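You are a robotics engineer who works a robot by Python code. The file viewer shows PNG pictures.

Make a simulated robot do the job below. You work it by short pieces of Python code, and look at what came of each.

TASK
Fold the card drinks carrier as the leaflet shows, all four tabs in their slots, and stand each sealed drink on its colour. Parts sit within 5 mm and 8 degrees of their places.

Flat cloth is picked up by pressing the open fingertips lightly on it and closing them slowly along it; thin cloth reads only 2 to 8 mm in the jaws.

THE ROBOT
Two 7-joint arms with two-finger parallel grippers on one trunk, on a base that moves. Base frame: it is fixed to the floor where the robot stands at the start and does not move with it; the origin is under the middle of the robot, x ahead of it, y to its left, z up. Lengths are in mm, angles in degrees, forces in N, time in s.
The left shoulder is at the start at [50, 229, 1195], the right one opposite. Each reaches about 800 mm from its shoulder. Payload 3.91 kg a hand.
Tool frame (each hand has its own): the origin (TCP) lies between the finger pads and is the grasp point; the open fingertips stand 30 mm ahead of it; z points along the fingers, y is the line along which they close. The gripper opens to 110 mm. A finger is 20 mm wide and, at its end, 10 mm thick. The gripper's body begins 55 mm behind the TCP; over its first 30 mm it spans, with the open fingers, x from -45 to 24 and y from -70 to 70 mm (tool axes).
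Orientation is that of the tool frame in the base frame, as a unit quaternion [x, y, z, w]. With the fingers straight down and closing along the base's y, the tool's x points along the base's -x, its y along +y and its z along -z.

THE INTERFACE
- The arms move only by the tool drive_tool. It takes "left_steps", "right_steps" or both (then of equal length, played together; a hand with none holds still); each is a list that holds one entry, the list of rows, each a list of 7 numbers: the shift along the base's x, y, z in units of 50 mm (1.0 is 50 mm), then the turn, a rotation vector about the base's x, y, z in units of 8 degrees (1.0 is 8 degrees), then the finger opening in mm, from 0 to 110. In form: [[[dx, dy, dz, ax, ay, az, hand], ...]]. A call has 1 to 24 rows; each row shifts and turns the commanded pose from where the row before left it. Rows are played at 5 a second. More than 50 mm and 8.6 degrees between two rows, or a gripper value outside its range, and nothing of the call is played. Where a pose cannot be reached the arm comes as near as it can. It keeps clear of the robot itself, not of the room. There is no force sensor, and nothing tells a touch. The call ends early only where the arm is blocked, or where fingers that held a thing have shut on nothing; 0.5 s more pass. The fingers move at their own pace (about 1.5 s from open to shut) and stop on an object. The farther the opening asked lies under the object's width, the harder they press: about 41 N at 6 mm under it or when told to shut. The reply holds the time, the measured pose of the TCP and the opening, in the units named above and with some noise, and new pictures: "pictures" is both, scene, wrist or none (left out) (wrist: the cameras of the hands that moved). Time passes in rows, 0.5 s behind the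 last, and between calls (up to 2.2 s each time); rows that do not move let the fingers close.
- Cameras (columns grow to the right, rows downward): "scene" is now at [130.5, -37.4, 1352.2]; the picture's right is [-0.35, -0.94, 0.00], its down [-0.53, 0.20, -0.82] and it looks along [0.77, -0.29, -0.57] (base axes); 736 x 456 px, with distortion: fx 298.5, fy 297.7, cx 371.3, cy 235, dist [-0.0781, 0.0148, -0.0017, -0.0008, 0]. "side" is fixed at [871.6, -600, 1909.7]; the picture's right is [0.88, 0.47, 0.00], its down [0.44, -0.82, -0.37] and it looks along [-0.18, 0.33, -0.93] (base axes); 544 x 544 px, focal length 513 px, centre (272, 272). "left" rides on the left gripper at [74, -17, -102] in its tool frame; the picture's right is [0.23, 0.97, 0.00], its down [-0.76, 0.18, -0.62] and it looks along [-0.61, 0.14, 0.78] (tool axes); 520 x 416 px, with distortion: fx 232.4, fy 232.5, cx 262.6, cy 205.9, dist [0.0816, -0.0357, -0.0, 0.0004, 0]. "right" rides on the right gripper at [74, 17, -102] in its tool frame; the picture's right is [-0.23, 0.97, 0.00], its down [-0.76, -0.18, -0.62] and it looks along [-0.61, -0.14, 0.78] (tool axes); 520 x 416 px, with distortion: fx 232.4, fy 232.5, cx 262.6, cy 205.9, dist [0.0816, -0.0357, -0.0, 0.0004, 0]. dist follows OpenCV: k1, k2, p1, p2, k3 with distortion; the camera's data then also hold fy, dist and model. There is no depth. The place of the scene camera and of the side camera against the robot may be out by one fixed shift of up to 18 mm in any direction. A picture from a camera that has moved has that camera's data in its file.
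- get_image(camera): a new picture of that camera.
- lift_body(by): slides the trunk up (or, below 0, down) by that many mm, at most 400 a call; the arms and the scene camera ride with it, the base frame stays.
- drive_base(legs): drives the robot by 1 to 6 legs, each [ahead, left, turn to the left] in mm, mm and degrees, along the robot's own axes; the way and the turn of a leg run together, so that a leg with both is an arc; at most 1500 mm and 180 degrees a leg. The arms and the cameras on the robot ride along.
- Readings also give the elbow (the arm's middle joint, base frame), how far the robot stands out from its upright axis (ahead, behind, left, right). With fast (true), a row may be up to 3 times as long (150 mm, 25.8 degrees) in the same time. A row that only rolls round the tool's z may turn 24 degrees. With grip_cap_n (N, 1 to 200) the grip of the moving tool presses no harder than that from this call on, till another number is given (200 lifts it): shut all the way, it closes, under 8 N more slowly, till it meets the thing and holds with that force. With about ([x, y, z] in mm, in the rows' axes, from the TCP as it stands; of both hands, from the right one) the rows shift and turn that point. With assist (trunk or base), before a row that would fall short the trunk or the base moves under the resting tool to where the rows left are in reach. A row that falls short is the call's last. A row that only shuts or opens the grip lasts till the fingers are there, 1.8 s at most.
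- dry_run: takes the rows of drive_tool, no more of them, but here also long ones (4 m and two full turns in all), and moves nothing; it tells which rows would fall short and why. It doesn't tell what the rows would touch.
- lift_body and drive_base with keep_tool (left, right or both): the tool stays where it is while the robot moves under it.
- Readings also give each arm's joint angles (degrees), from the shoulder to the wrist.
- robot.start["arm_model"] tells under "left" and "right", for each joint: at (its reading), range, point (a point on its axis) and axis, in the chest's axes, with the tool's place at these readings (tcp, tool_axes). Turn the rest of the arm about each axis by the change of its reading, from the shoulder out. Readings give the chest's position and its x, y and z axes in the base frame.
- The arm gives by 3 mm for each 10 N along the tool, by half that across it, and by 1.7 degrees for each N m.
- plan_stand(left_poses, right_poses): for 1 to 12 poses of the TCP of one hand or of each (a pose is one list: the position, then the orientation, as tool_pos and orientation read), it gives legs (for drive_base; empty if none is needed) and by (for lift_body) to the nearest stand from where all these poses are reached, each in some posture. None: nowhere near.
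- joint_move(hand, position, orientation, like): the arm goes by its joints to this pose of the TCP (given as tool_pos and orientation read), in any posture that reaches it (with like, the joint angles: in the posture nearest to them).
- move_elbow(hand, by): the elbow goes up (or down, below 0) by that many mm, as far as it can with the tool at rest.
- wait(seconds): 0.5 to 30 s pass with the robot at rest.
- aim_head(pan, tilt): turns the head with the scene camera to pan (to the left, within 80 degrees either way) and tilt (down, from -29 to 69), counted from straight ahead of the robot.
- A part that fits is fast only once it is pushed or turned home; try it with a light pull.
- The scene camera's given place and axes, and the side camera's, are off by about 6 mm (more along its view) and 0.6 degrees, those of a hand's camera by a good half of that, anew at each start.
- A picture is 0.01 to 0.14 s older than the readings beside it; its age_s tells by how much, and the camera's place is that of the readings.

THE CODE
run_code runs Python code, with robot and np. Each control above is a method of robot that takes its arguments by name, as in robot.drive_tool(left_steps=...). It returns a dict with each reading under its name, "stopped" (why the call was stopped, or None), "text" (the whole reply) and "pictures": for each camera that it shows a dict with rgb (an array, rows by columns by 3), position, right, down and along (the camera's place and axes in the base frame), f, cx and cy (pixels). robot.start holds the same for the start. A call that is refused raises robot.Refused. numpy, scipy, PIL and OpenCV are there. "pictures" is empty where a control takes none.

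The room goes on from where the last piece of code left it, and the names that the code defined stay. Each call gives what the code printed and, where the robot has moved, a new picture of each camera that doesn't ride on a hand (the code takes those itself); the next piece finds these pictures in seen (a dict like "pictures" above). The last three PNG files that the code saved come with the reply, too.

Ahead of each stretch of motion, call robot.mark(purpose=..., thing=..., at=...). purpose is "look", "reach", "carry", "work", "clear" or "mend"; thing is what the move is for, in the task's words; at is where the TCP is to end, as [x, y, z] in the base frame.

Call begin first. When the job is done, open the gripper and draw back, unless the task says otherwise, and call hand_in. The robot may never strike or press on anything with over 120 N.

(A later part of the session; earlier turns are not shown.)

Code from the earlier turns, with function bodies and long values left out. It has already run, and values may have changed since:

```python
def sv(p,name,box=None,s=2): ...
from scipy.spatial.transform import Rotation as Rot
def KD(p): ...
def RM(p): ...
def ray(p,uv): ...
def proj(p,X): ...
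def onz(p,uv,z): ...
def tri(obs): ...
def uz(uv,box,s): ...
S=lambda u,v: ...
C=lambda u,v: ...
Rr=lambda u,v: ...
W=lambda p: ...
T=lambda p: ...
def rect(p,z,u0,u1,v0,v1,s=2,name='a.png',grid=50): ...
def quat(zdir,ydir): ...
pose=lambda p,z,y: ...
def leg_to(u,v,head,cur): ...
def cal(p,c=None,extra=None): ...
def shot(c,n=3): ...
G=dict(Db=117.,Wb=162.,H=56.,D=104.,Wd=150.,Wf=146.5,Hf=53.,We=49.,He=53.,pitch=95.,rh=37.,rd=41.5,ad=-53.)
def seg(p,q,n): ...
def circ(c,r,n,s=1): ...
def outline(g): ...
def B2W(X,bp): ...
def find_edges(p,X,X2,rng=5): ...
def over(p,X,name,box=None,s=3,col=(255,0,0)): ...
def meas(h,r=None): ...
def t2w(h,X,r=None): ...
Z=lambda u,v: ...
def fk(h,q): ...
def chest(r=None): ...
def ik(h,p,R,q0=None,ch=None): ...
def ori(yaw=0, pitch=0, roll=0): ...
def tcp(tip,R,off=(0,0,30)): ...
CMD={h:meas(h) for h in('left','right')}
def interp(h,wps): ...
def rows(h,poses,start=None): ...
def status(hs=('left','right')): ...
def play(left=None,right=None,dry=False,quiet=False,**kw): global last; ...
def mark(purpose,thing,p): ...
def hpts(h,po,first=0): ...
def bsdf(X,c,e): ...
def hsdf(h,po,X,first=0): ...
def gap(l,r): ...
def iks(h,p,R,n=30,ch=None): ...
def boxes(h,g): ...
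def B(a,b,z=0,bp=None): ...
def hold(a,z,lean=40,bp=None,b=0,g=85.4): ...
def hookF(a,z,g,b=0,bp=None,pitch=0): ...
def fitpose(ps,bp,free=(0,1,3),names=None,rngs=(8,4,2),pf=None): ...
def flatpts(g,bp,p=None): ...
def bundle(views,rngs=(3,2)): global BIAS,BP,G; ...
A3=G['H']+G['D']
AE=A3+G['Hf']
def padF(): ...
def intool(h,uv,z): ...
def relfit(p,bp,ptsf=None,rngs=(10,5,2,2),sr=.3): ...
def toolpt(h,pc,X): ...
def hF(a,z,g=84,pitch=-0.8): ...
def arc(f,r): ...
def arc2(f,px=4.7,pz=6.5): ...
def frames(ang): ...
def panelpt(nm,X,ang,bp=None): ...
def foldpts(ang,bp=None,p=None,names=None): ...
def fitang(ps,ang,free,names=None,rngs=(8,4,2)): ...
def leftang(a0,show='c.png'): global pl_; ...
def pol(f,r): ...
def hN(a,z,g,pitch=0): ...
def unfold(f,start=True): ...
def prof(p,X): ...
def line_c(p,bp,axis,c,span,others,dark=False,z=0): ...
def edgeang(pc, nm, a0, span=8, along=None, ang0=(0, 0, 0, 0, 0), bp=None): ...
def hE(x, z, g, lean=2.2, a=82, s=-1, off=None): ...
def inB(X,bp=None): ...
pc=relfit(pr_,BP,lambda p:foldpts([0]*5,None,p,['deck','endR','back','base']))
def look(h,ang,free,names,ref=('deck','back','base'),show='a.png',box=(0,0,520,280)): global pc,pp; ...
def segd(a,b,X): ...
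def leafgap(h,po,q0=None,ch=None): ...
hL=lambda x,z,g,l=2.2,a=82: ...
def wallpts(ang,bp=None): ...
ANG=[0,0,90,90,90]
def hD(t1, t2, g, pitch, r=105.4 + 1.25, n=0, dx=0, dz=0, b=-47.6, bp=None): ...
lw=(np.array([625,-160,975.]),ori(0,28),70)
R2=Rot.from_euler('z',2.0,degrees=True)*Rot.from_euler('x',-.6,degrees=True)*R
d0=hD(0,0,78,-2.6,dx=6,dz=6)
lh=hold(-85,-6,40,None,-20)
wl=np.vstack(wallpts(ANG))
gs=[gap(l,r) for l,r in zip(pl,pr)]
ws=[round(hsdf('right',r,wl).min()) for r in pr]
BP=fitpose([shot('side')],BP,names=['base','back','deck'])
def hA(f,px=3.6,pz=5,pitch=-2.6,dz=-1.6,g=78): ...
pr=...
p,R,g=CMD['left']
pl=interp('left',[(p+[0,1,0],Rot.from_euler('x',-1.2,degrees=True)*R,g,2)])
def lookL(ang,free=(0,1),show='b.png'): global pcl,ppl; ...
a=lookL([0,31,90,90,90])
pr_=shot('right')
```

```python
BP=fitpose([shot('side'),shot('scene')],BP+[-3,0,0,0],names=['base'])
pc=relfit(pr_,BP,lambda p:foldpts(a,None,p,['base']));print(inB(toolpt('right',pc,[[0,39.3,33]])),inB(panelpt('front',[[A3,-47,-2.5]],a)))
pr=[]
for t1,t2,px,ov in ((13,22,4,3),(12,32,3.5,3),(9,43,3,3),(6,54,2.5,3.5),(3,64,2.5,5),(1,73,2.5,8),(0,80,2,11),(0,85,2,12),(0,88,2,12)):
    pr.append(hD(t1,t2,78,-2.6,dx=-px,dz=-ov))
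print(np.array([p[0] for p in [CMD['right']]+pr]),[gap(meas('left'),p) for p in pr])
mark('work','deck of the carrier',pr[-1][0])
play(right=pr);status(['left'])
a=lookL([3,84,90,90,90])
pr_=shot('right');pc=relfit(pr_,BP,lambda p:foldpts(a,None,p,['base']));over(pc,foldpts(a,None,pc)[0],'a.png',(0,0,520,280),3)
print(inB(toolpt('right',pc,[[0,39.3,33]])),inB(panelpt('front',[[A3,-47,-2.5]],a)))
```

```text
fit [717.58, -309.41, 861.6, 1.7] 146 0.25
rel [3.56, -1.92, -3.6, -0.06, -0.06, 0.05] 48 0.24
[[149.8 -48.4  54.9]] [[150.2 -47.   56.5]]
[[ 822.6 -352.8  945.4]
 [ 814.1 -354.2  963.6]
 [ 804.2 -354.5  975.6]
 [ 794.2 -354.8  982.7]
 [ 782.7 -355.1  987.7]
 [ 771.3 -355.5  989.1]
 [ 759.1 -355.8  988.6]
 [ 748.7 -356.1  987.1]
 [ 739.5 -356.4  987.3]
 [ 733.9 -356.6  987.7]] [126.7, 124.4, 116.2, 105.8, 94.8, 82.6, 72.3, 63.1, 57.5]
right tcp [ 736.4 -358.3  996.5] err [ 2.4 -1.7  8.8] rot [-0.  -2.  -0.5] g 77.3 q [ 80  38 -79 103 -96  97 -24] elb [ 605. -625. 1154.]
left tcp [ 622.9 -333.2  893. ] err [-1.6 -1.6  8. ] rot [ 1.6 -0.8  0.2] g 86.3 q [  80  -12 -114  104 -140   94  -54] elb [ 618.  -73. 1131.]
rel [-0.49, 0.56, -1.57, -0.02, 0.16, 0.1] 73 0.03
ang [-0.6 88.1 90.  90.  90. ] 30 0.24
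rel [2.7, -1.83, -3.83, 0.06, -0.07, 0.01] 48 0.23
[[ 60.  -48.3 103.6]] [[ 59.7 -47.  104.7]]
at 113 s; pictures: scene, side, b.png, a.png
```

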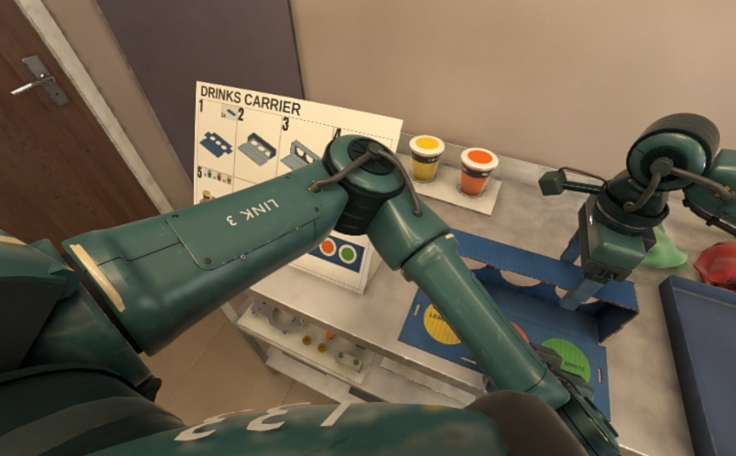

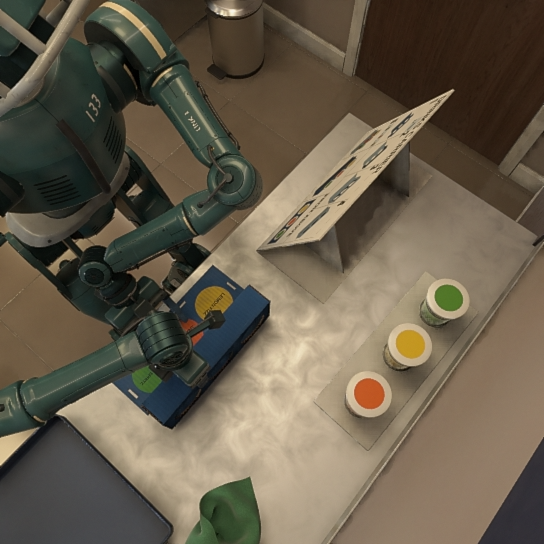

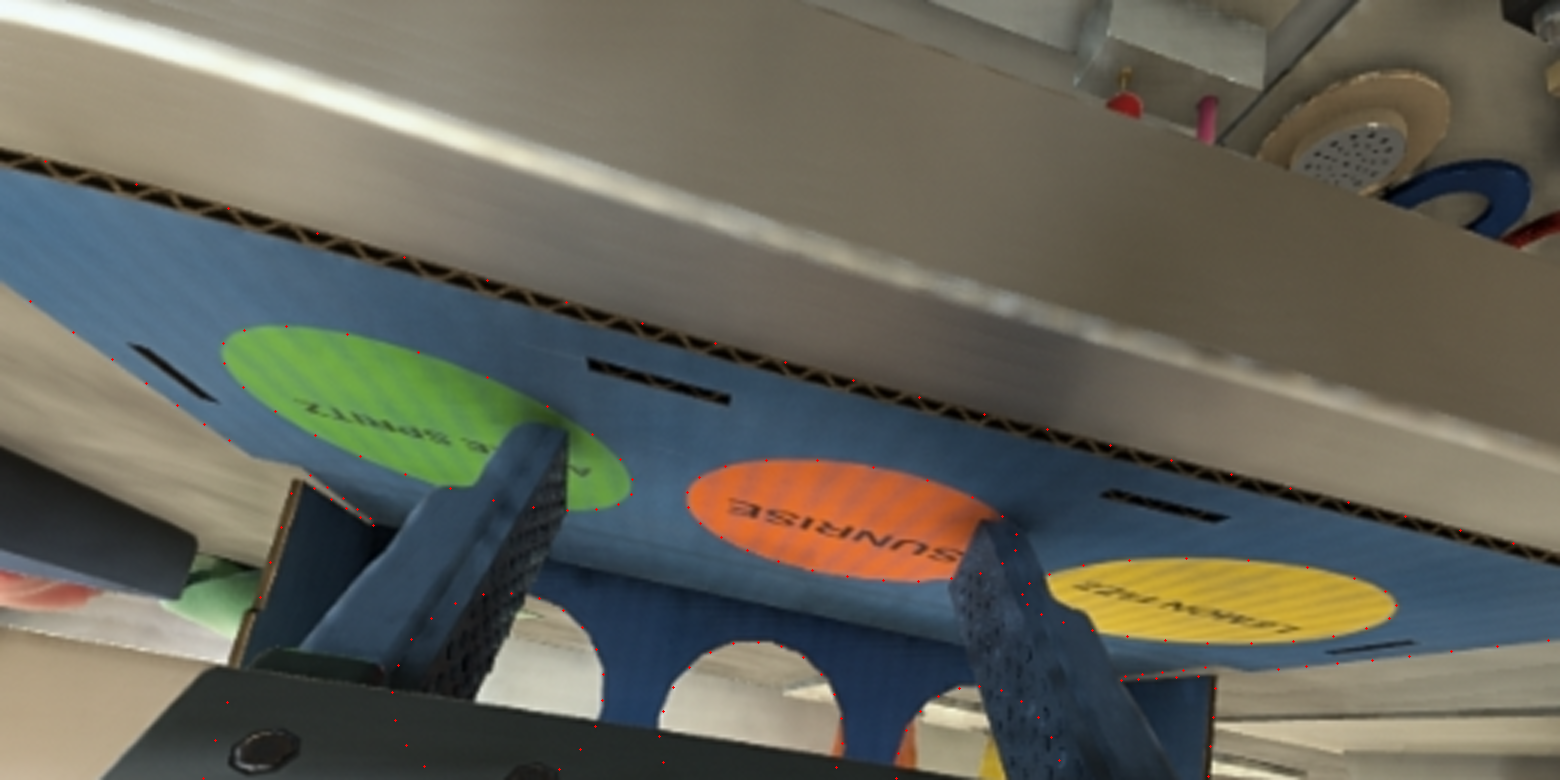

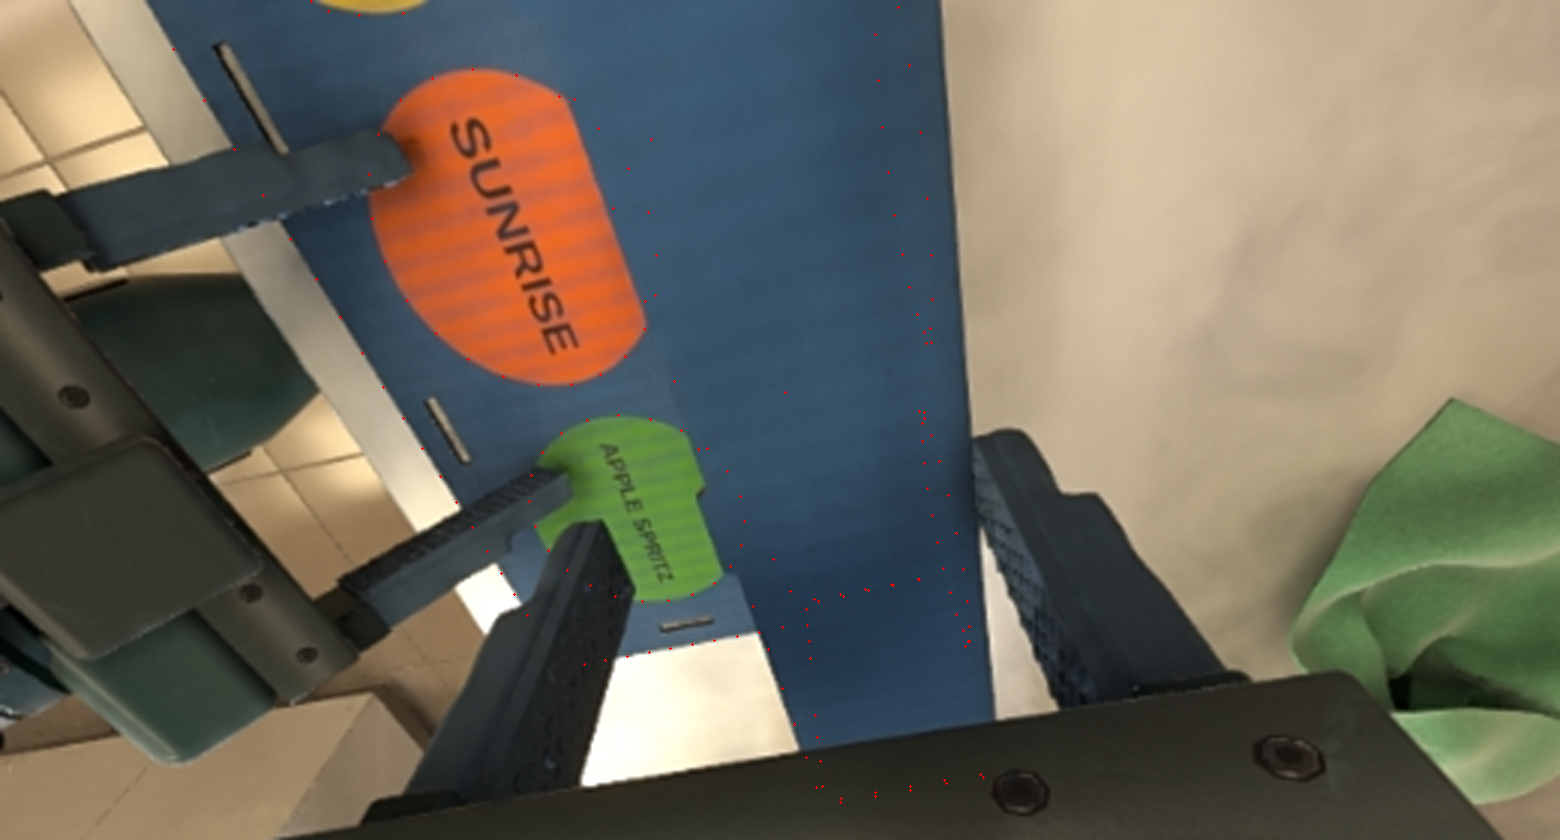

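```python
sd=shot('side');sc=shot('scene')
psd=relfit(sd,BP,lambda p:foldpts(a,None,p,['base']),rngs=(3,2));psc=relfit(sc,BP,lambda p:foldpts(a,None,p,['base']),rngs=(3,2))
def wire(ang,bp=None,z=-2.5,step=6):
    ac=G['H']+G['D']/2;o=[]
    L=lambda p,q:np.linspace(p,q,max(2,int(np.linalg.norm(np.subtract(q,p))/step)))
    o.append(panelpt('front',np.vstack([L([AE,-147.2,z],[AE,147.2,z]),L([A3,-147.2,z],[A3,147.2,z]),L([A3,-147.2,z],[AE,-147.2,z]),L([A3,147.2,z],[AE,147.2,z])]),ang,bp))
    for nm,s in(('endL',1),('endR',-1)):
        o.append(panelpt(nm,np.vstack([L([ac-49.6,s*203.5,z],[ac+49.6,s*203.5,z]),L([ac+49.6,s*150.2,z],[ac+49.6,s*203.5,z]),L([ac-49.6,s*150.2,z],[ac-49.6,s*203.5,z])]),ang,bp))
    return W(np.vstack(o))
a=[0,87.5,90,90,90]
over(pc,wire(a),'a.png',(100,0,400,280),4);over(cal(sd),wire(a),'b.png',(110,260,290,440),6);over(psc,wire(a),'c.png',(430,210,660,370),6)
```

```text
rel [1.09, 0.06, -3.14, 0.06, -0.0, -0.15] 51 0.04
rel [-0.23, -0.14, -2.3, -0.05, -0.04, -0.23] 57 0.05
at 113 s; pictures: a.png, b.png, c.png
```

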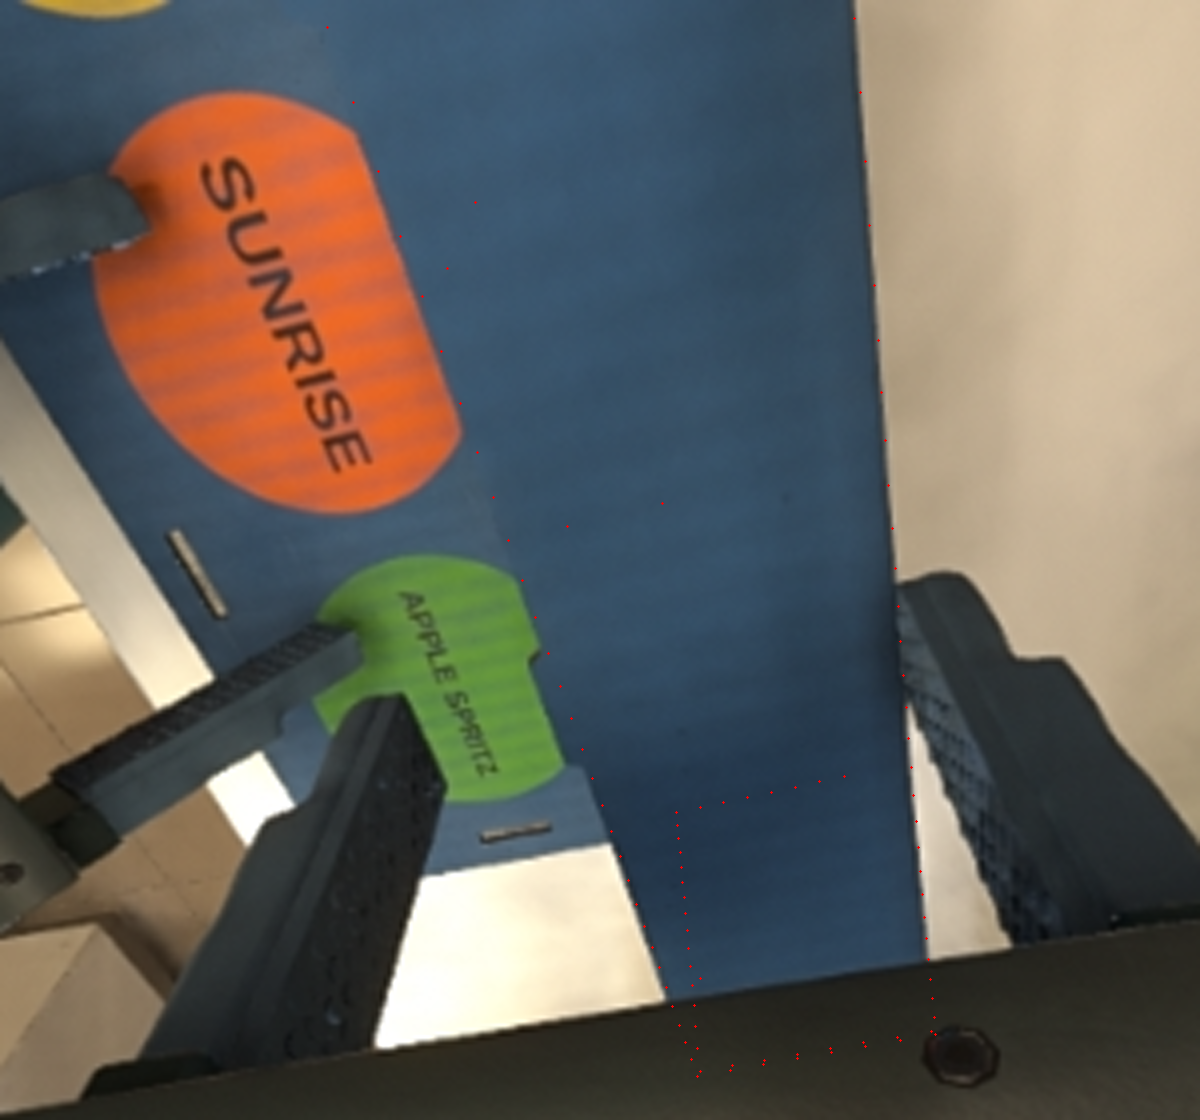

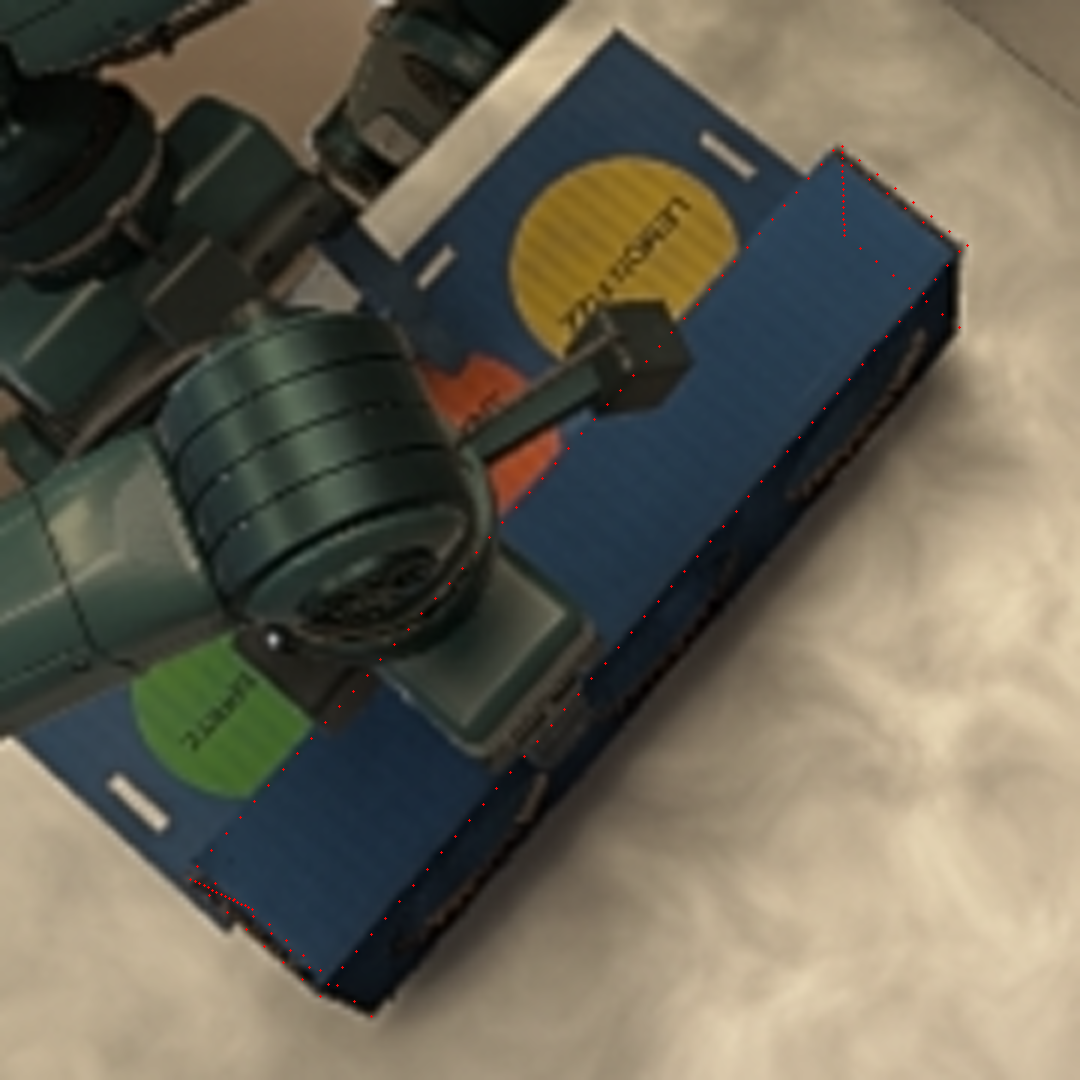

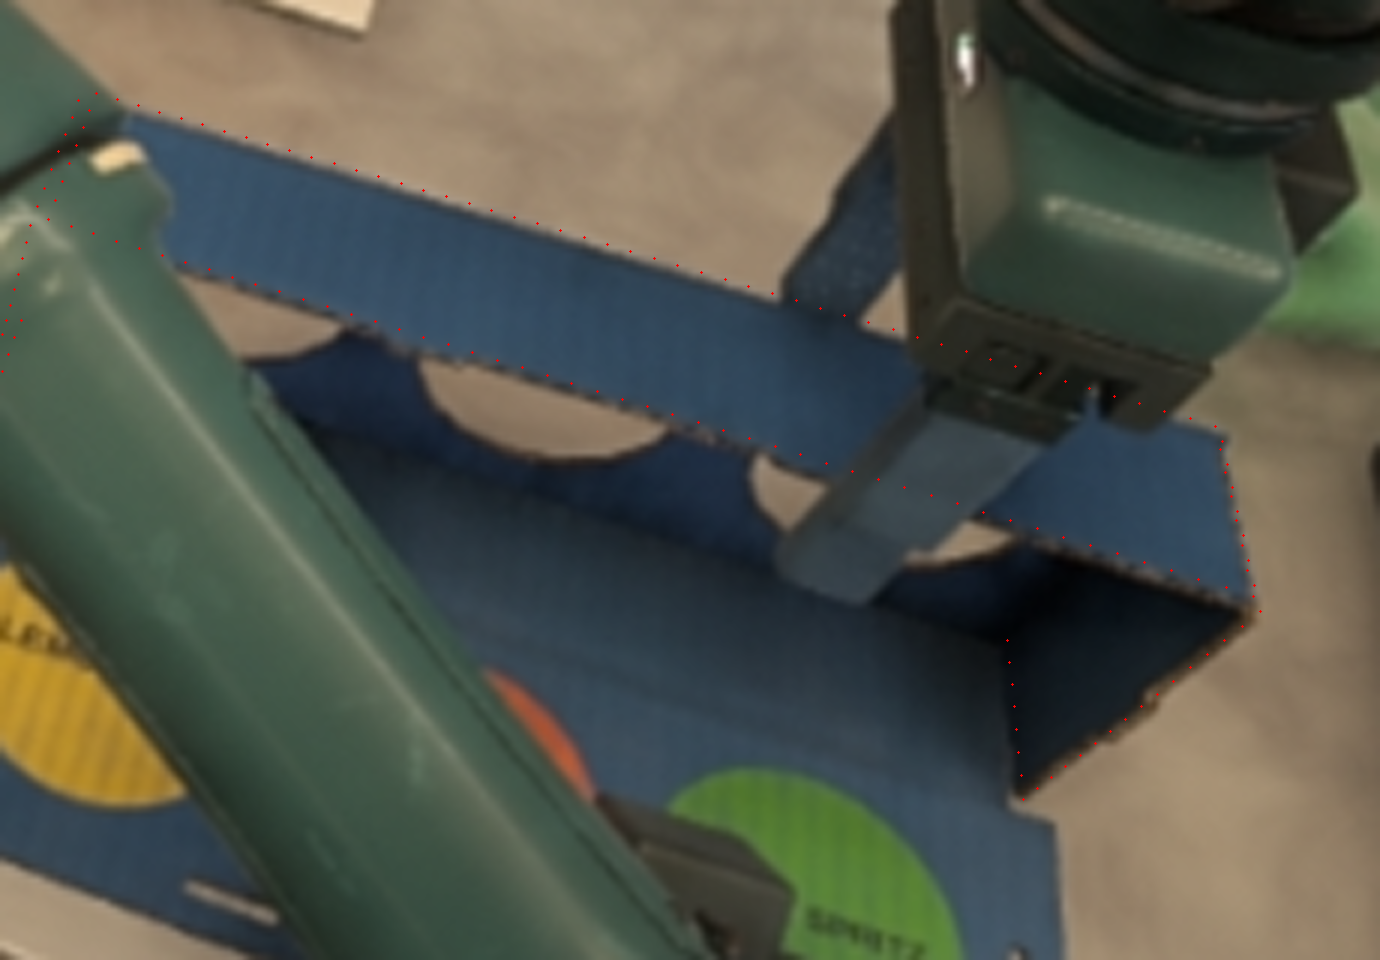

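```python
pr=[hD(0,t2,78,-2.6,dx=dx,dz=-ov) for t2,dx,ov in ((85,-1.5,6),(76,-1.5,4),(64,-1,3),(52,0,2.5),(42,1,2),(37,0,3))]
mark('mend','deck of the carrier',pr[-1][0])
play(right=pr)
a=lookL([0,44,90,90,90])
pr_=shot('right');pc=relfit(pr_,BP,lambda p:foldpts(a,None,p,['base','deck']));over(pc,wire(a),'a.png',(0,0,520,280),3)
print(inB(toolpt('right',pc,[[0,39,33]])),inB(panelpt('front',[[A3,-47,-2.5]],a)));edgeang(pc,'front',90,along=np.r_[-30:30:2],ang0=a)
```

```text
right tcp [ 818.  -354.7  956.2] err [ 0.7 -0.6  1.9] rot [-0.1 -0.5 -0.1] g 77.2 q [ 79  28 -81  79 -99  93 -40] elb [ 624. -578. 1143.]
rel [0.32, 0.0, -0.83, 0.06, 0.16, -0.01] 73 0.03
ang [ 0.5 36.8 90.  90.  90. ] 56 0.24
rel [2.49, -1.97, -2.47, -0.09, -0.03, -0.08] 60 0.21
[[140.  -48.5  61.3]] [[139.9 -47.   63.8]]
edge angle 88.5 width 1.5 [-0.18, -0.18, -0.18, -0.17, -0.12, 0.07, 0.22, 0.24, 0.12, 0.07, 0.05, 0.05, 0.05, 0.05, 0.04, 0.04]
at 114 s; pictures: scene, side, b.png, a.png
```

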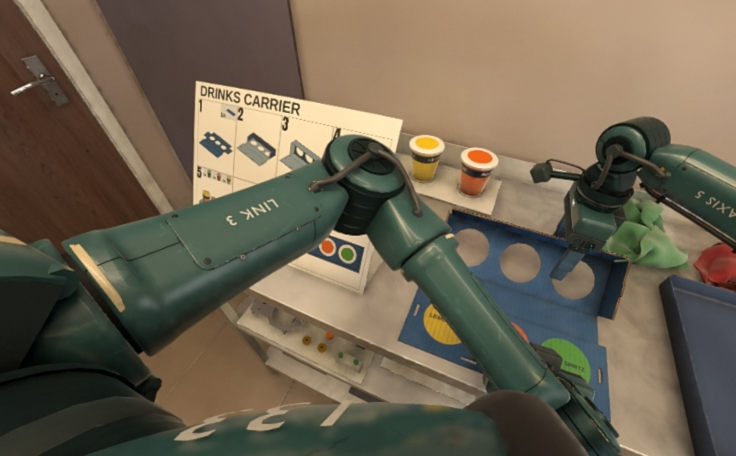

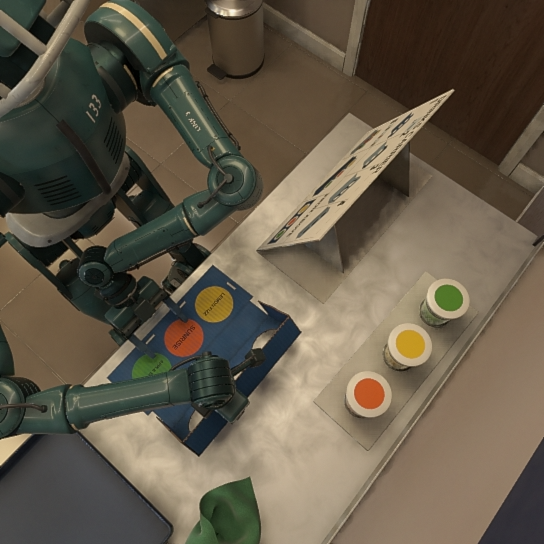

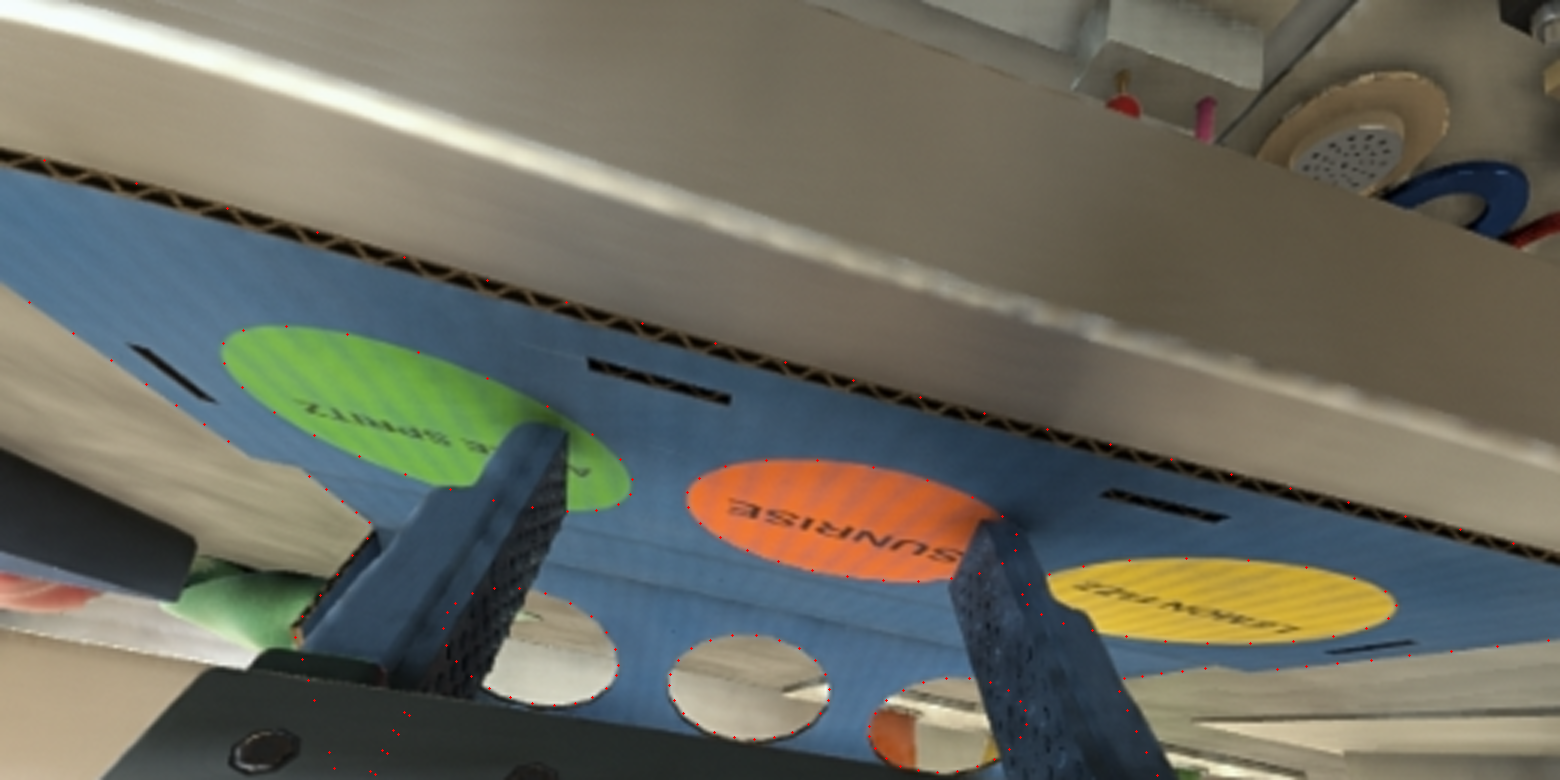

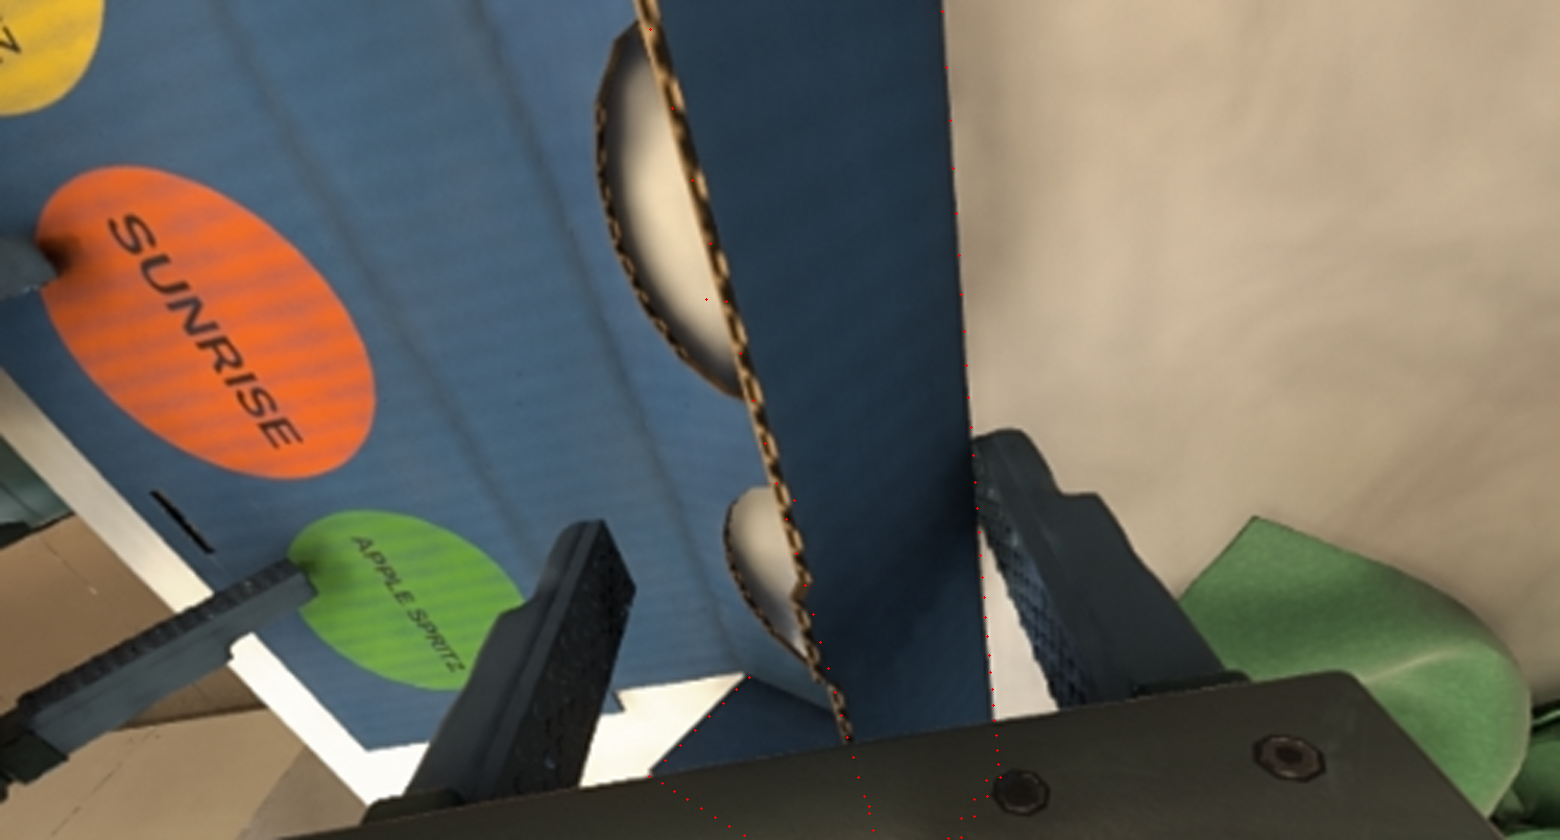

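```python
pr=[hD(0,37,78,-2.6,dx=6,dz=-4),hD(0,37,78,-2.6,dx=8,dz=-13)]
mark('mend','deck of the carrier',pr[-1][0])
play(right=pr)
a=lookL([0.5,37,90,90,90])
pr_=shot('right');pc=relfit(pr_,BP,lambda p:foldpts(a,None,p,['base','deck']));over(pc,wire(a),'a.png',(0,0,520,280),3)
print(inB(toolpt('right',pc,[[0,39,33]])),inB(panelpt('front',[[A3,-47,-2.5]],a)))
```

```text
right tcp [ 824.8 -355.3  945. ] err [-0.6 -1.4  0.7] rot [-0.2 -0.   0. ] g 77.1 q [ 78  27 -82  76 -99  92 -41] elb [ 627. -575. 1137.]
rel [0.44, 0.01, -0.82, 0.07, 0.13, -0.01] 73 0.04
ang [ 4.2 35.5 90.  90.  90. ] 47 0.23
rel [4.07, -1.66, -4.52, 0.0, 0.0, -0.06] 51 0.21
[[147.6 -48.4  51.4]] [[136.9 -47.   71. ]]
at 116 s; pictures: scene, side, b.png, a.png
```

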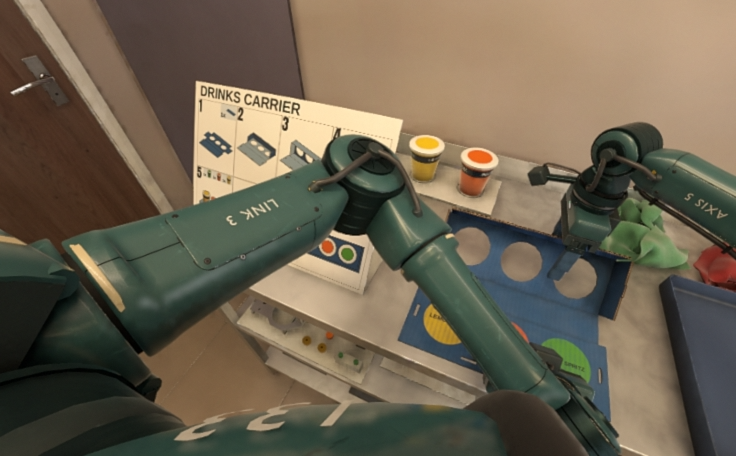

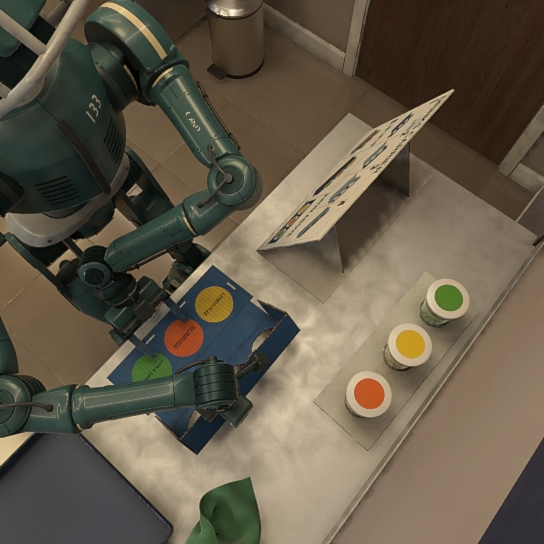

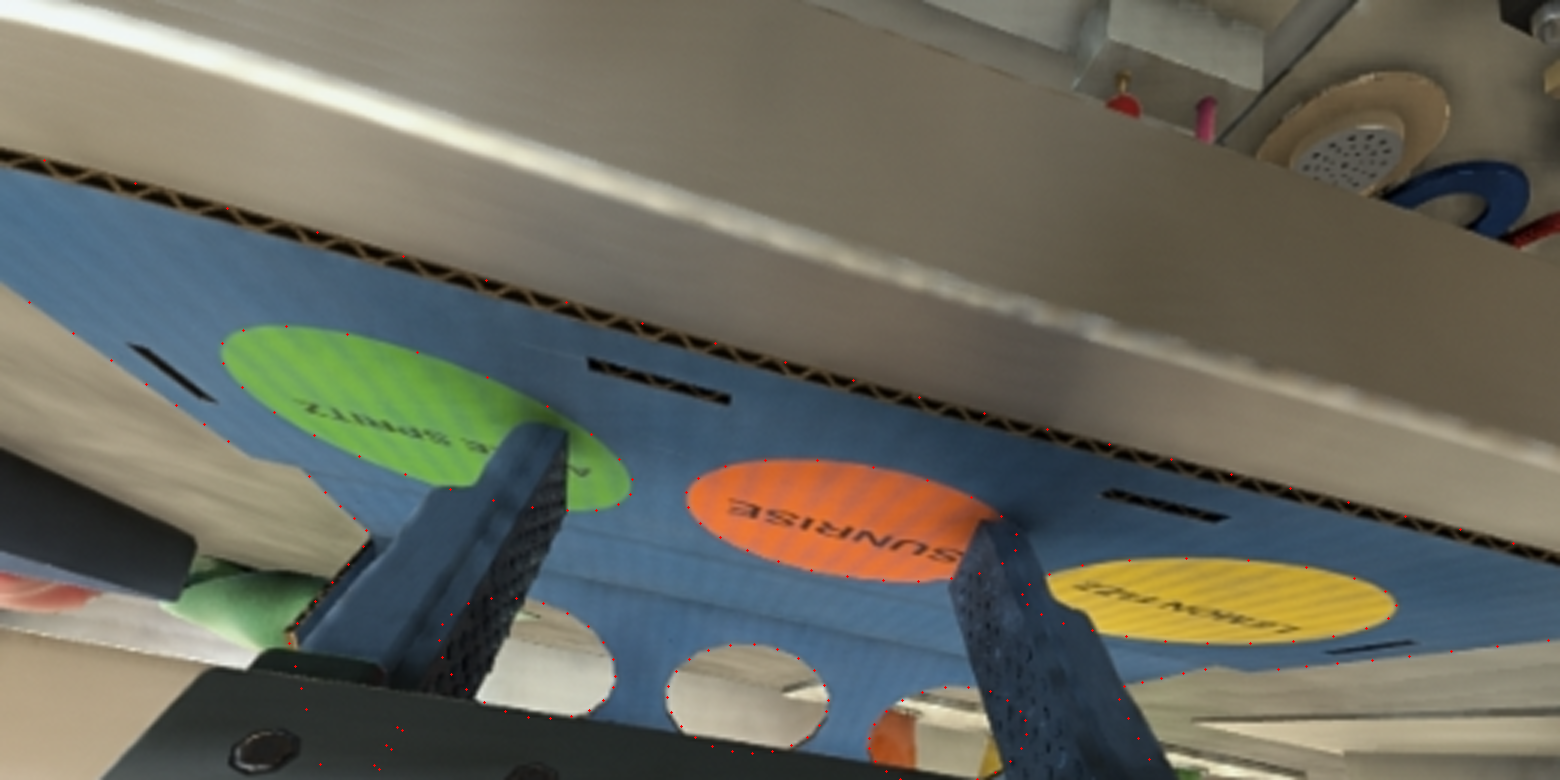

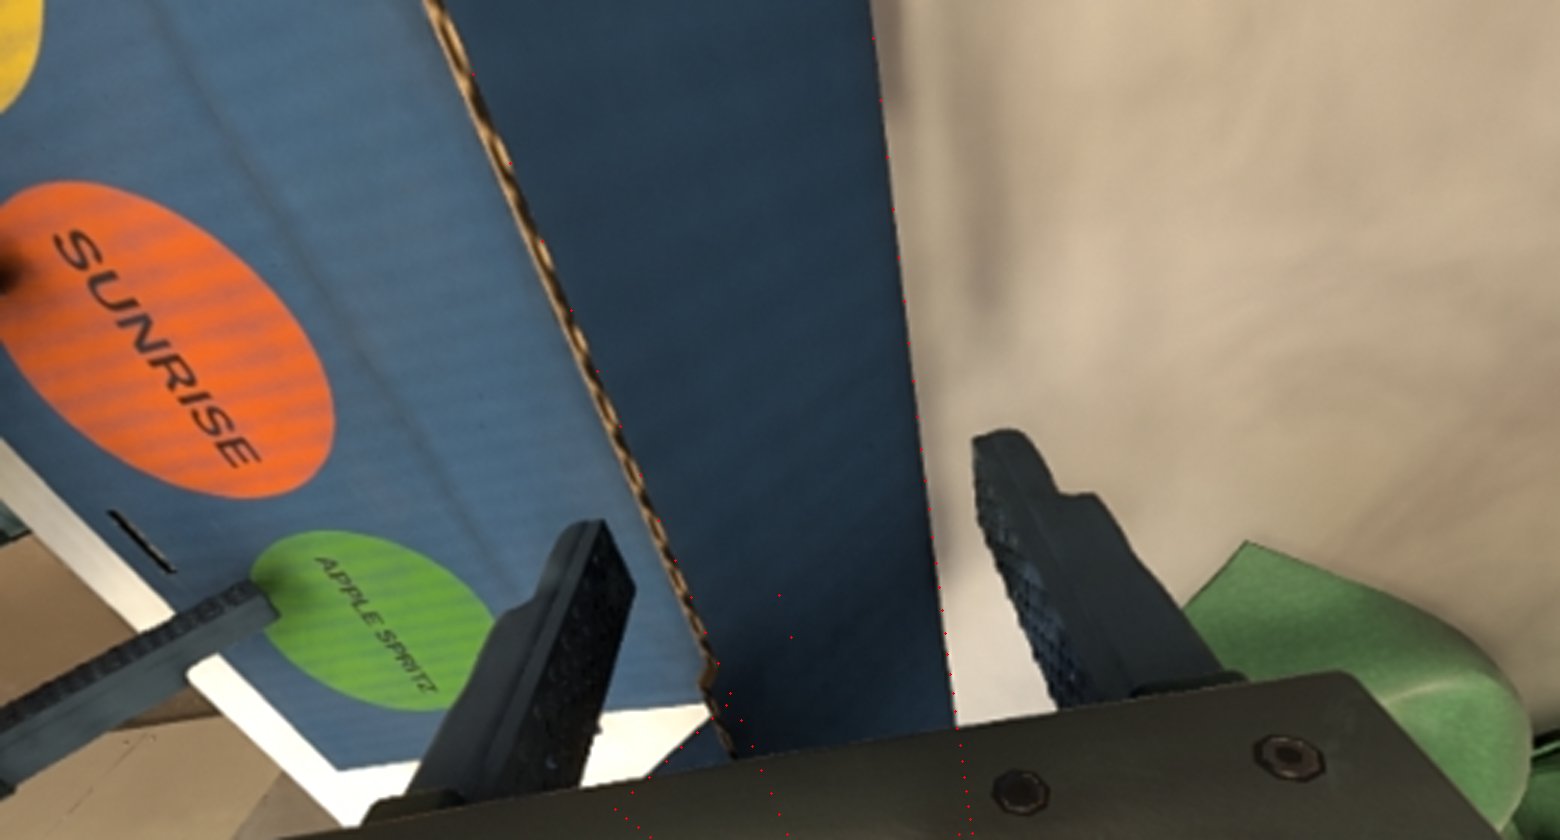

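```python
pr=[hD(4.2,35.5,78,-2.6,dx=4,dz=-12.5),hD(4.2,35.5,78,-2.6,dx=-1.5,dz=-11.5)]
pr+=[hD(t1,t2,78,-2.6,dx=-1.5,dz=-11.5) for t1,t2 in ((4,44),(4,54),(4,65),(4,75),(5,83))]
hS=lambda t1,t2,g=24,pt=-15,r=95,n=0.1,**k:hD(t1,t2,g,pt,r,n,**k)
pr+=[hS(*x) for x in ((11,86,76,-4),(19,87,66,-6),(28,87,54,-8),(37,87,42,-11),(45,87,31,-13),(52,87,24,-15),(56,87,24,-15))]
gs=[gap(meas('left'),p) for p in pr];print(gs,round(hsdf('left',meas('left'),np.vstack(wallpts([57,88,89,90,90]))).min(),1));assert min(gs)>5
mark('work','back wall of the carrier',pr[-1][0])
play(right=pr);status(['left'])
a=lookL([56,87,89,90,90])
pr_=shot('right');over(cal(pr_),wire(a),'a.png',(0,0,520,280),3)
```

```text
[125.8, 121.2, 116.6, 108.7, 92.0, 74.8, 58.0, 45.8, 40.6, 36.9, 32.5, 27.2, 19.9, 12.1] 12.0
right tcp [ 664.5 -358.8  999.2] err [-1.4 -0.   2.9] rot [-0.1 -0.4  0.2] g 24.0 q [ 78  40 -78 110 -83 101 -19] elb [ 597. -632. 1151.]
left tcp [ 622.9 -333.2  893. ] err [-1.6 -1.6  8. ] rot [ 1.6 -0.8  0.5] g 86.0 q [  80  -12 -114  104 -140   94  -54] elb [ 624.  -76. 1133.]
rel [-0.14, -0.01, -0.63, 0.08, 0.22, -0.01] 71 0.04
ang [51.2 91.6 89.  90.  90. ] 10 1.19
at 119 s; pictures: scene, side, b.png, a.png
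```

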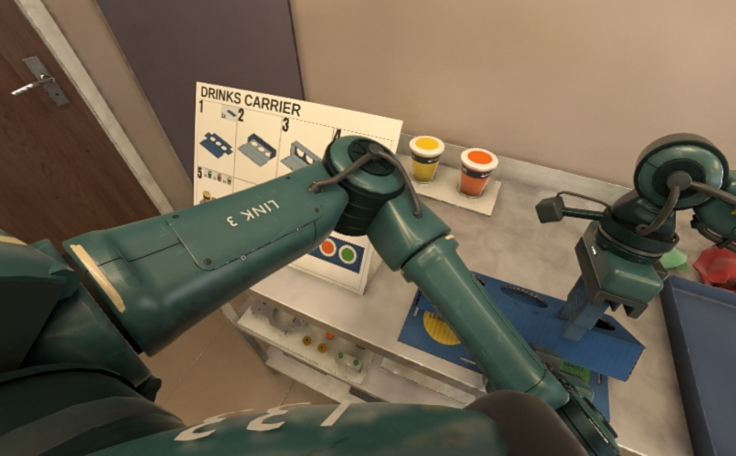

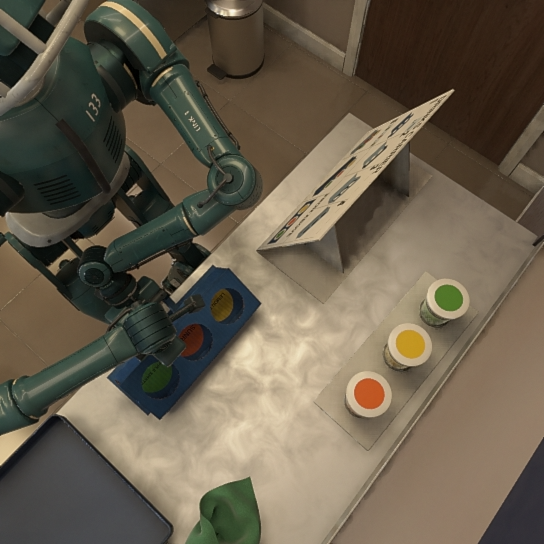

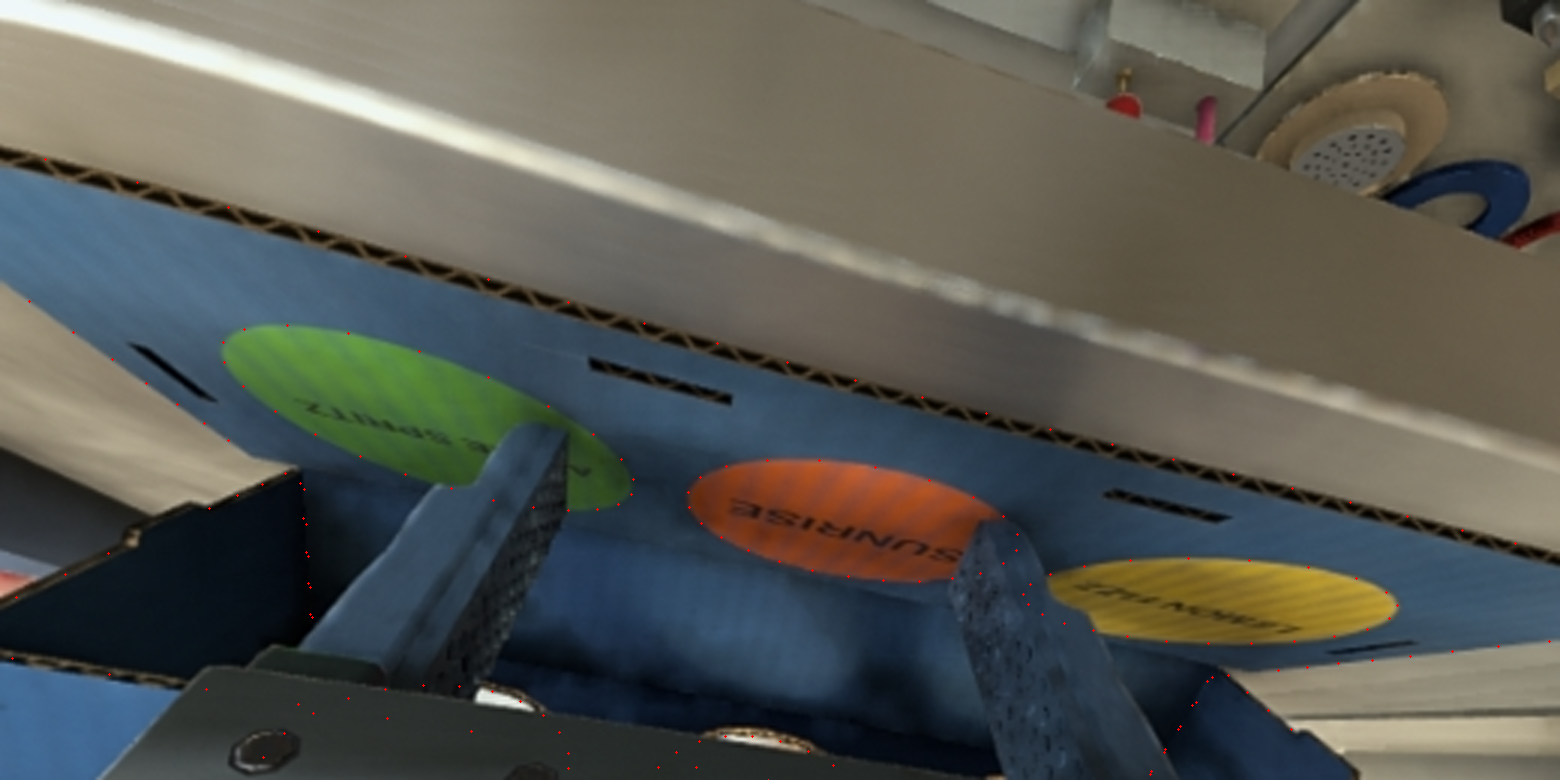

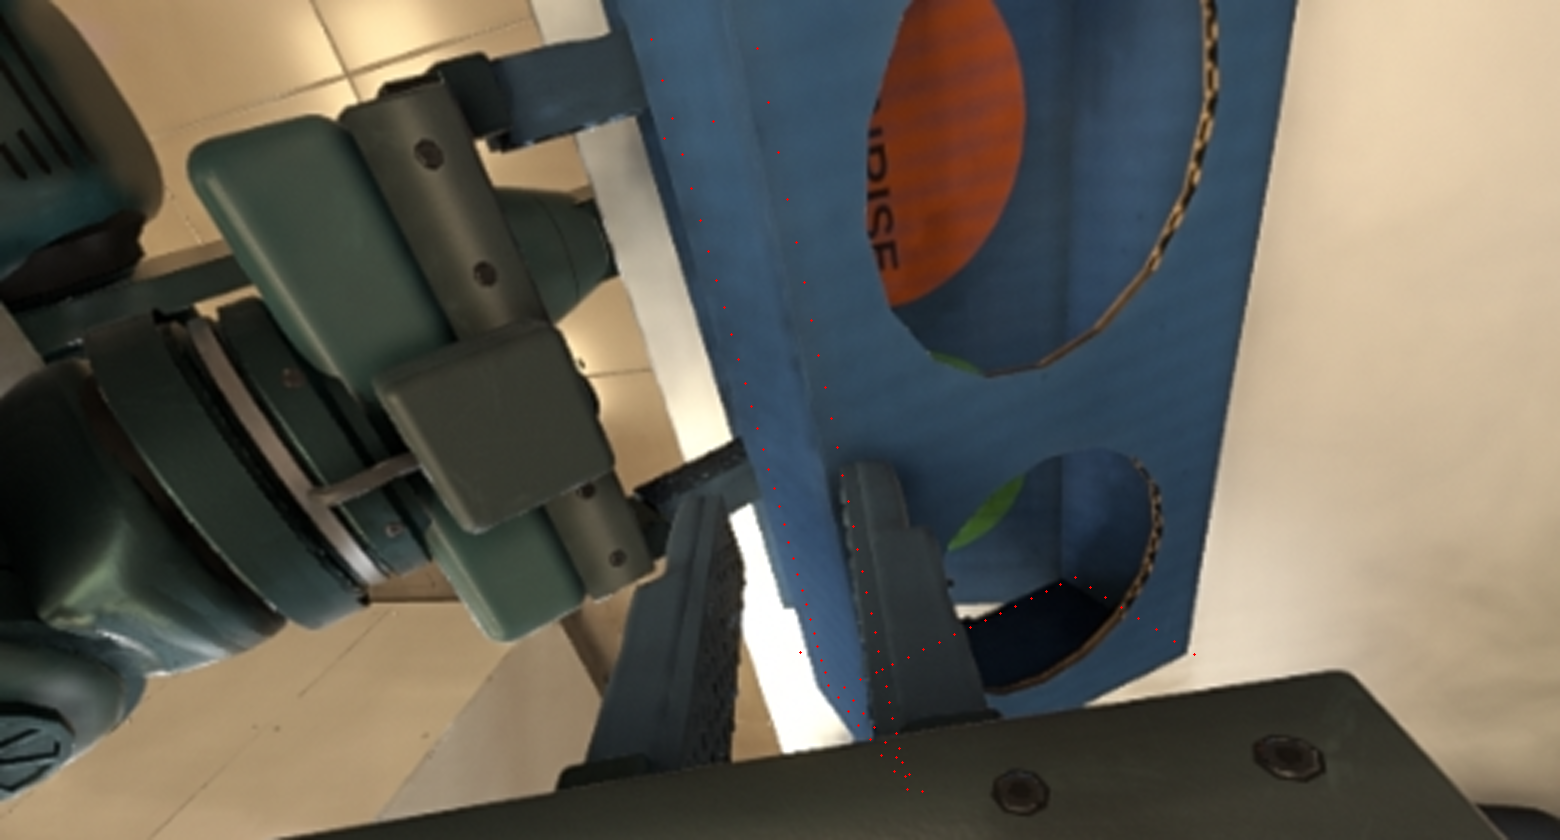

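```python
pr=[hS(t1,t2,24,-15,101.5,-0.5) for t1,t2 in ((56,89.5),(58.5,89.5),(58.5,89.5),(59,89.5),(60,89.5),(63,89.5),(67,89.5),(72,89.5),(77,89.5),(81,89.5),(83,89.5))]
p,R,g=CMD['left']
pl=interp('left',[(p+[0,0,2],R,g,2),(p+[-2,-1,10],R,g,1),hold(-118,3,40,None,-18)+(2,),hold(-140,6,34,None,10)+(2,),hold(-145,8,28,None,70)+(4,)])
ws=[round(hsdf('left',l,np.vstack(wallpts([t,89.5,89,90,90]))).min()) for l,t in zip(pl,(56,58.5,58.5,59,60,63,67,72,77,81,83))]
gs=[gap(l,r) for l,r in zip(pl,pr)];print(ws,gs,gap(pl[-1],hS(90,90,24,-15,101.5)))
play(left=pl,right=pr,dry=True)
```

```text
[14, 9, 5, 17, 32, 36, 34, 28, 23, 21, 22] [8.2, 2.3, -1.3, 12.0, 29.6, 33.9, 39.4, 43.0, 45.9, 52.8, 55.4] 46.8
every row is in reach
at 119 s; pictures: scene, side
```

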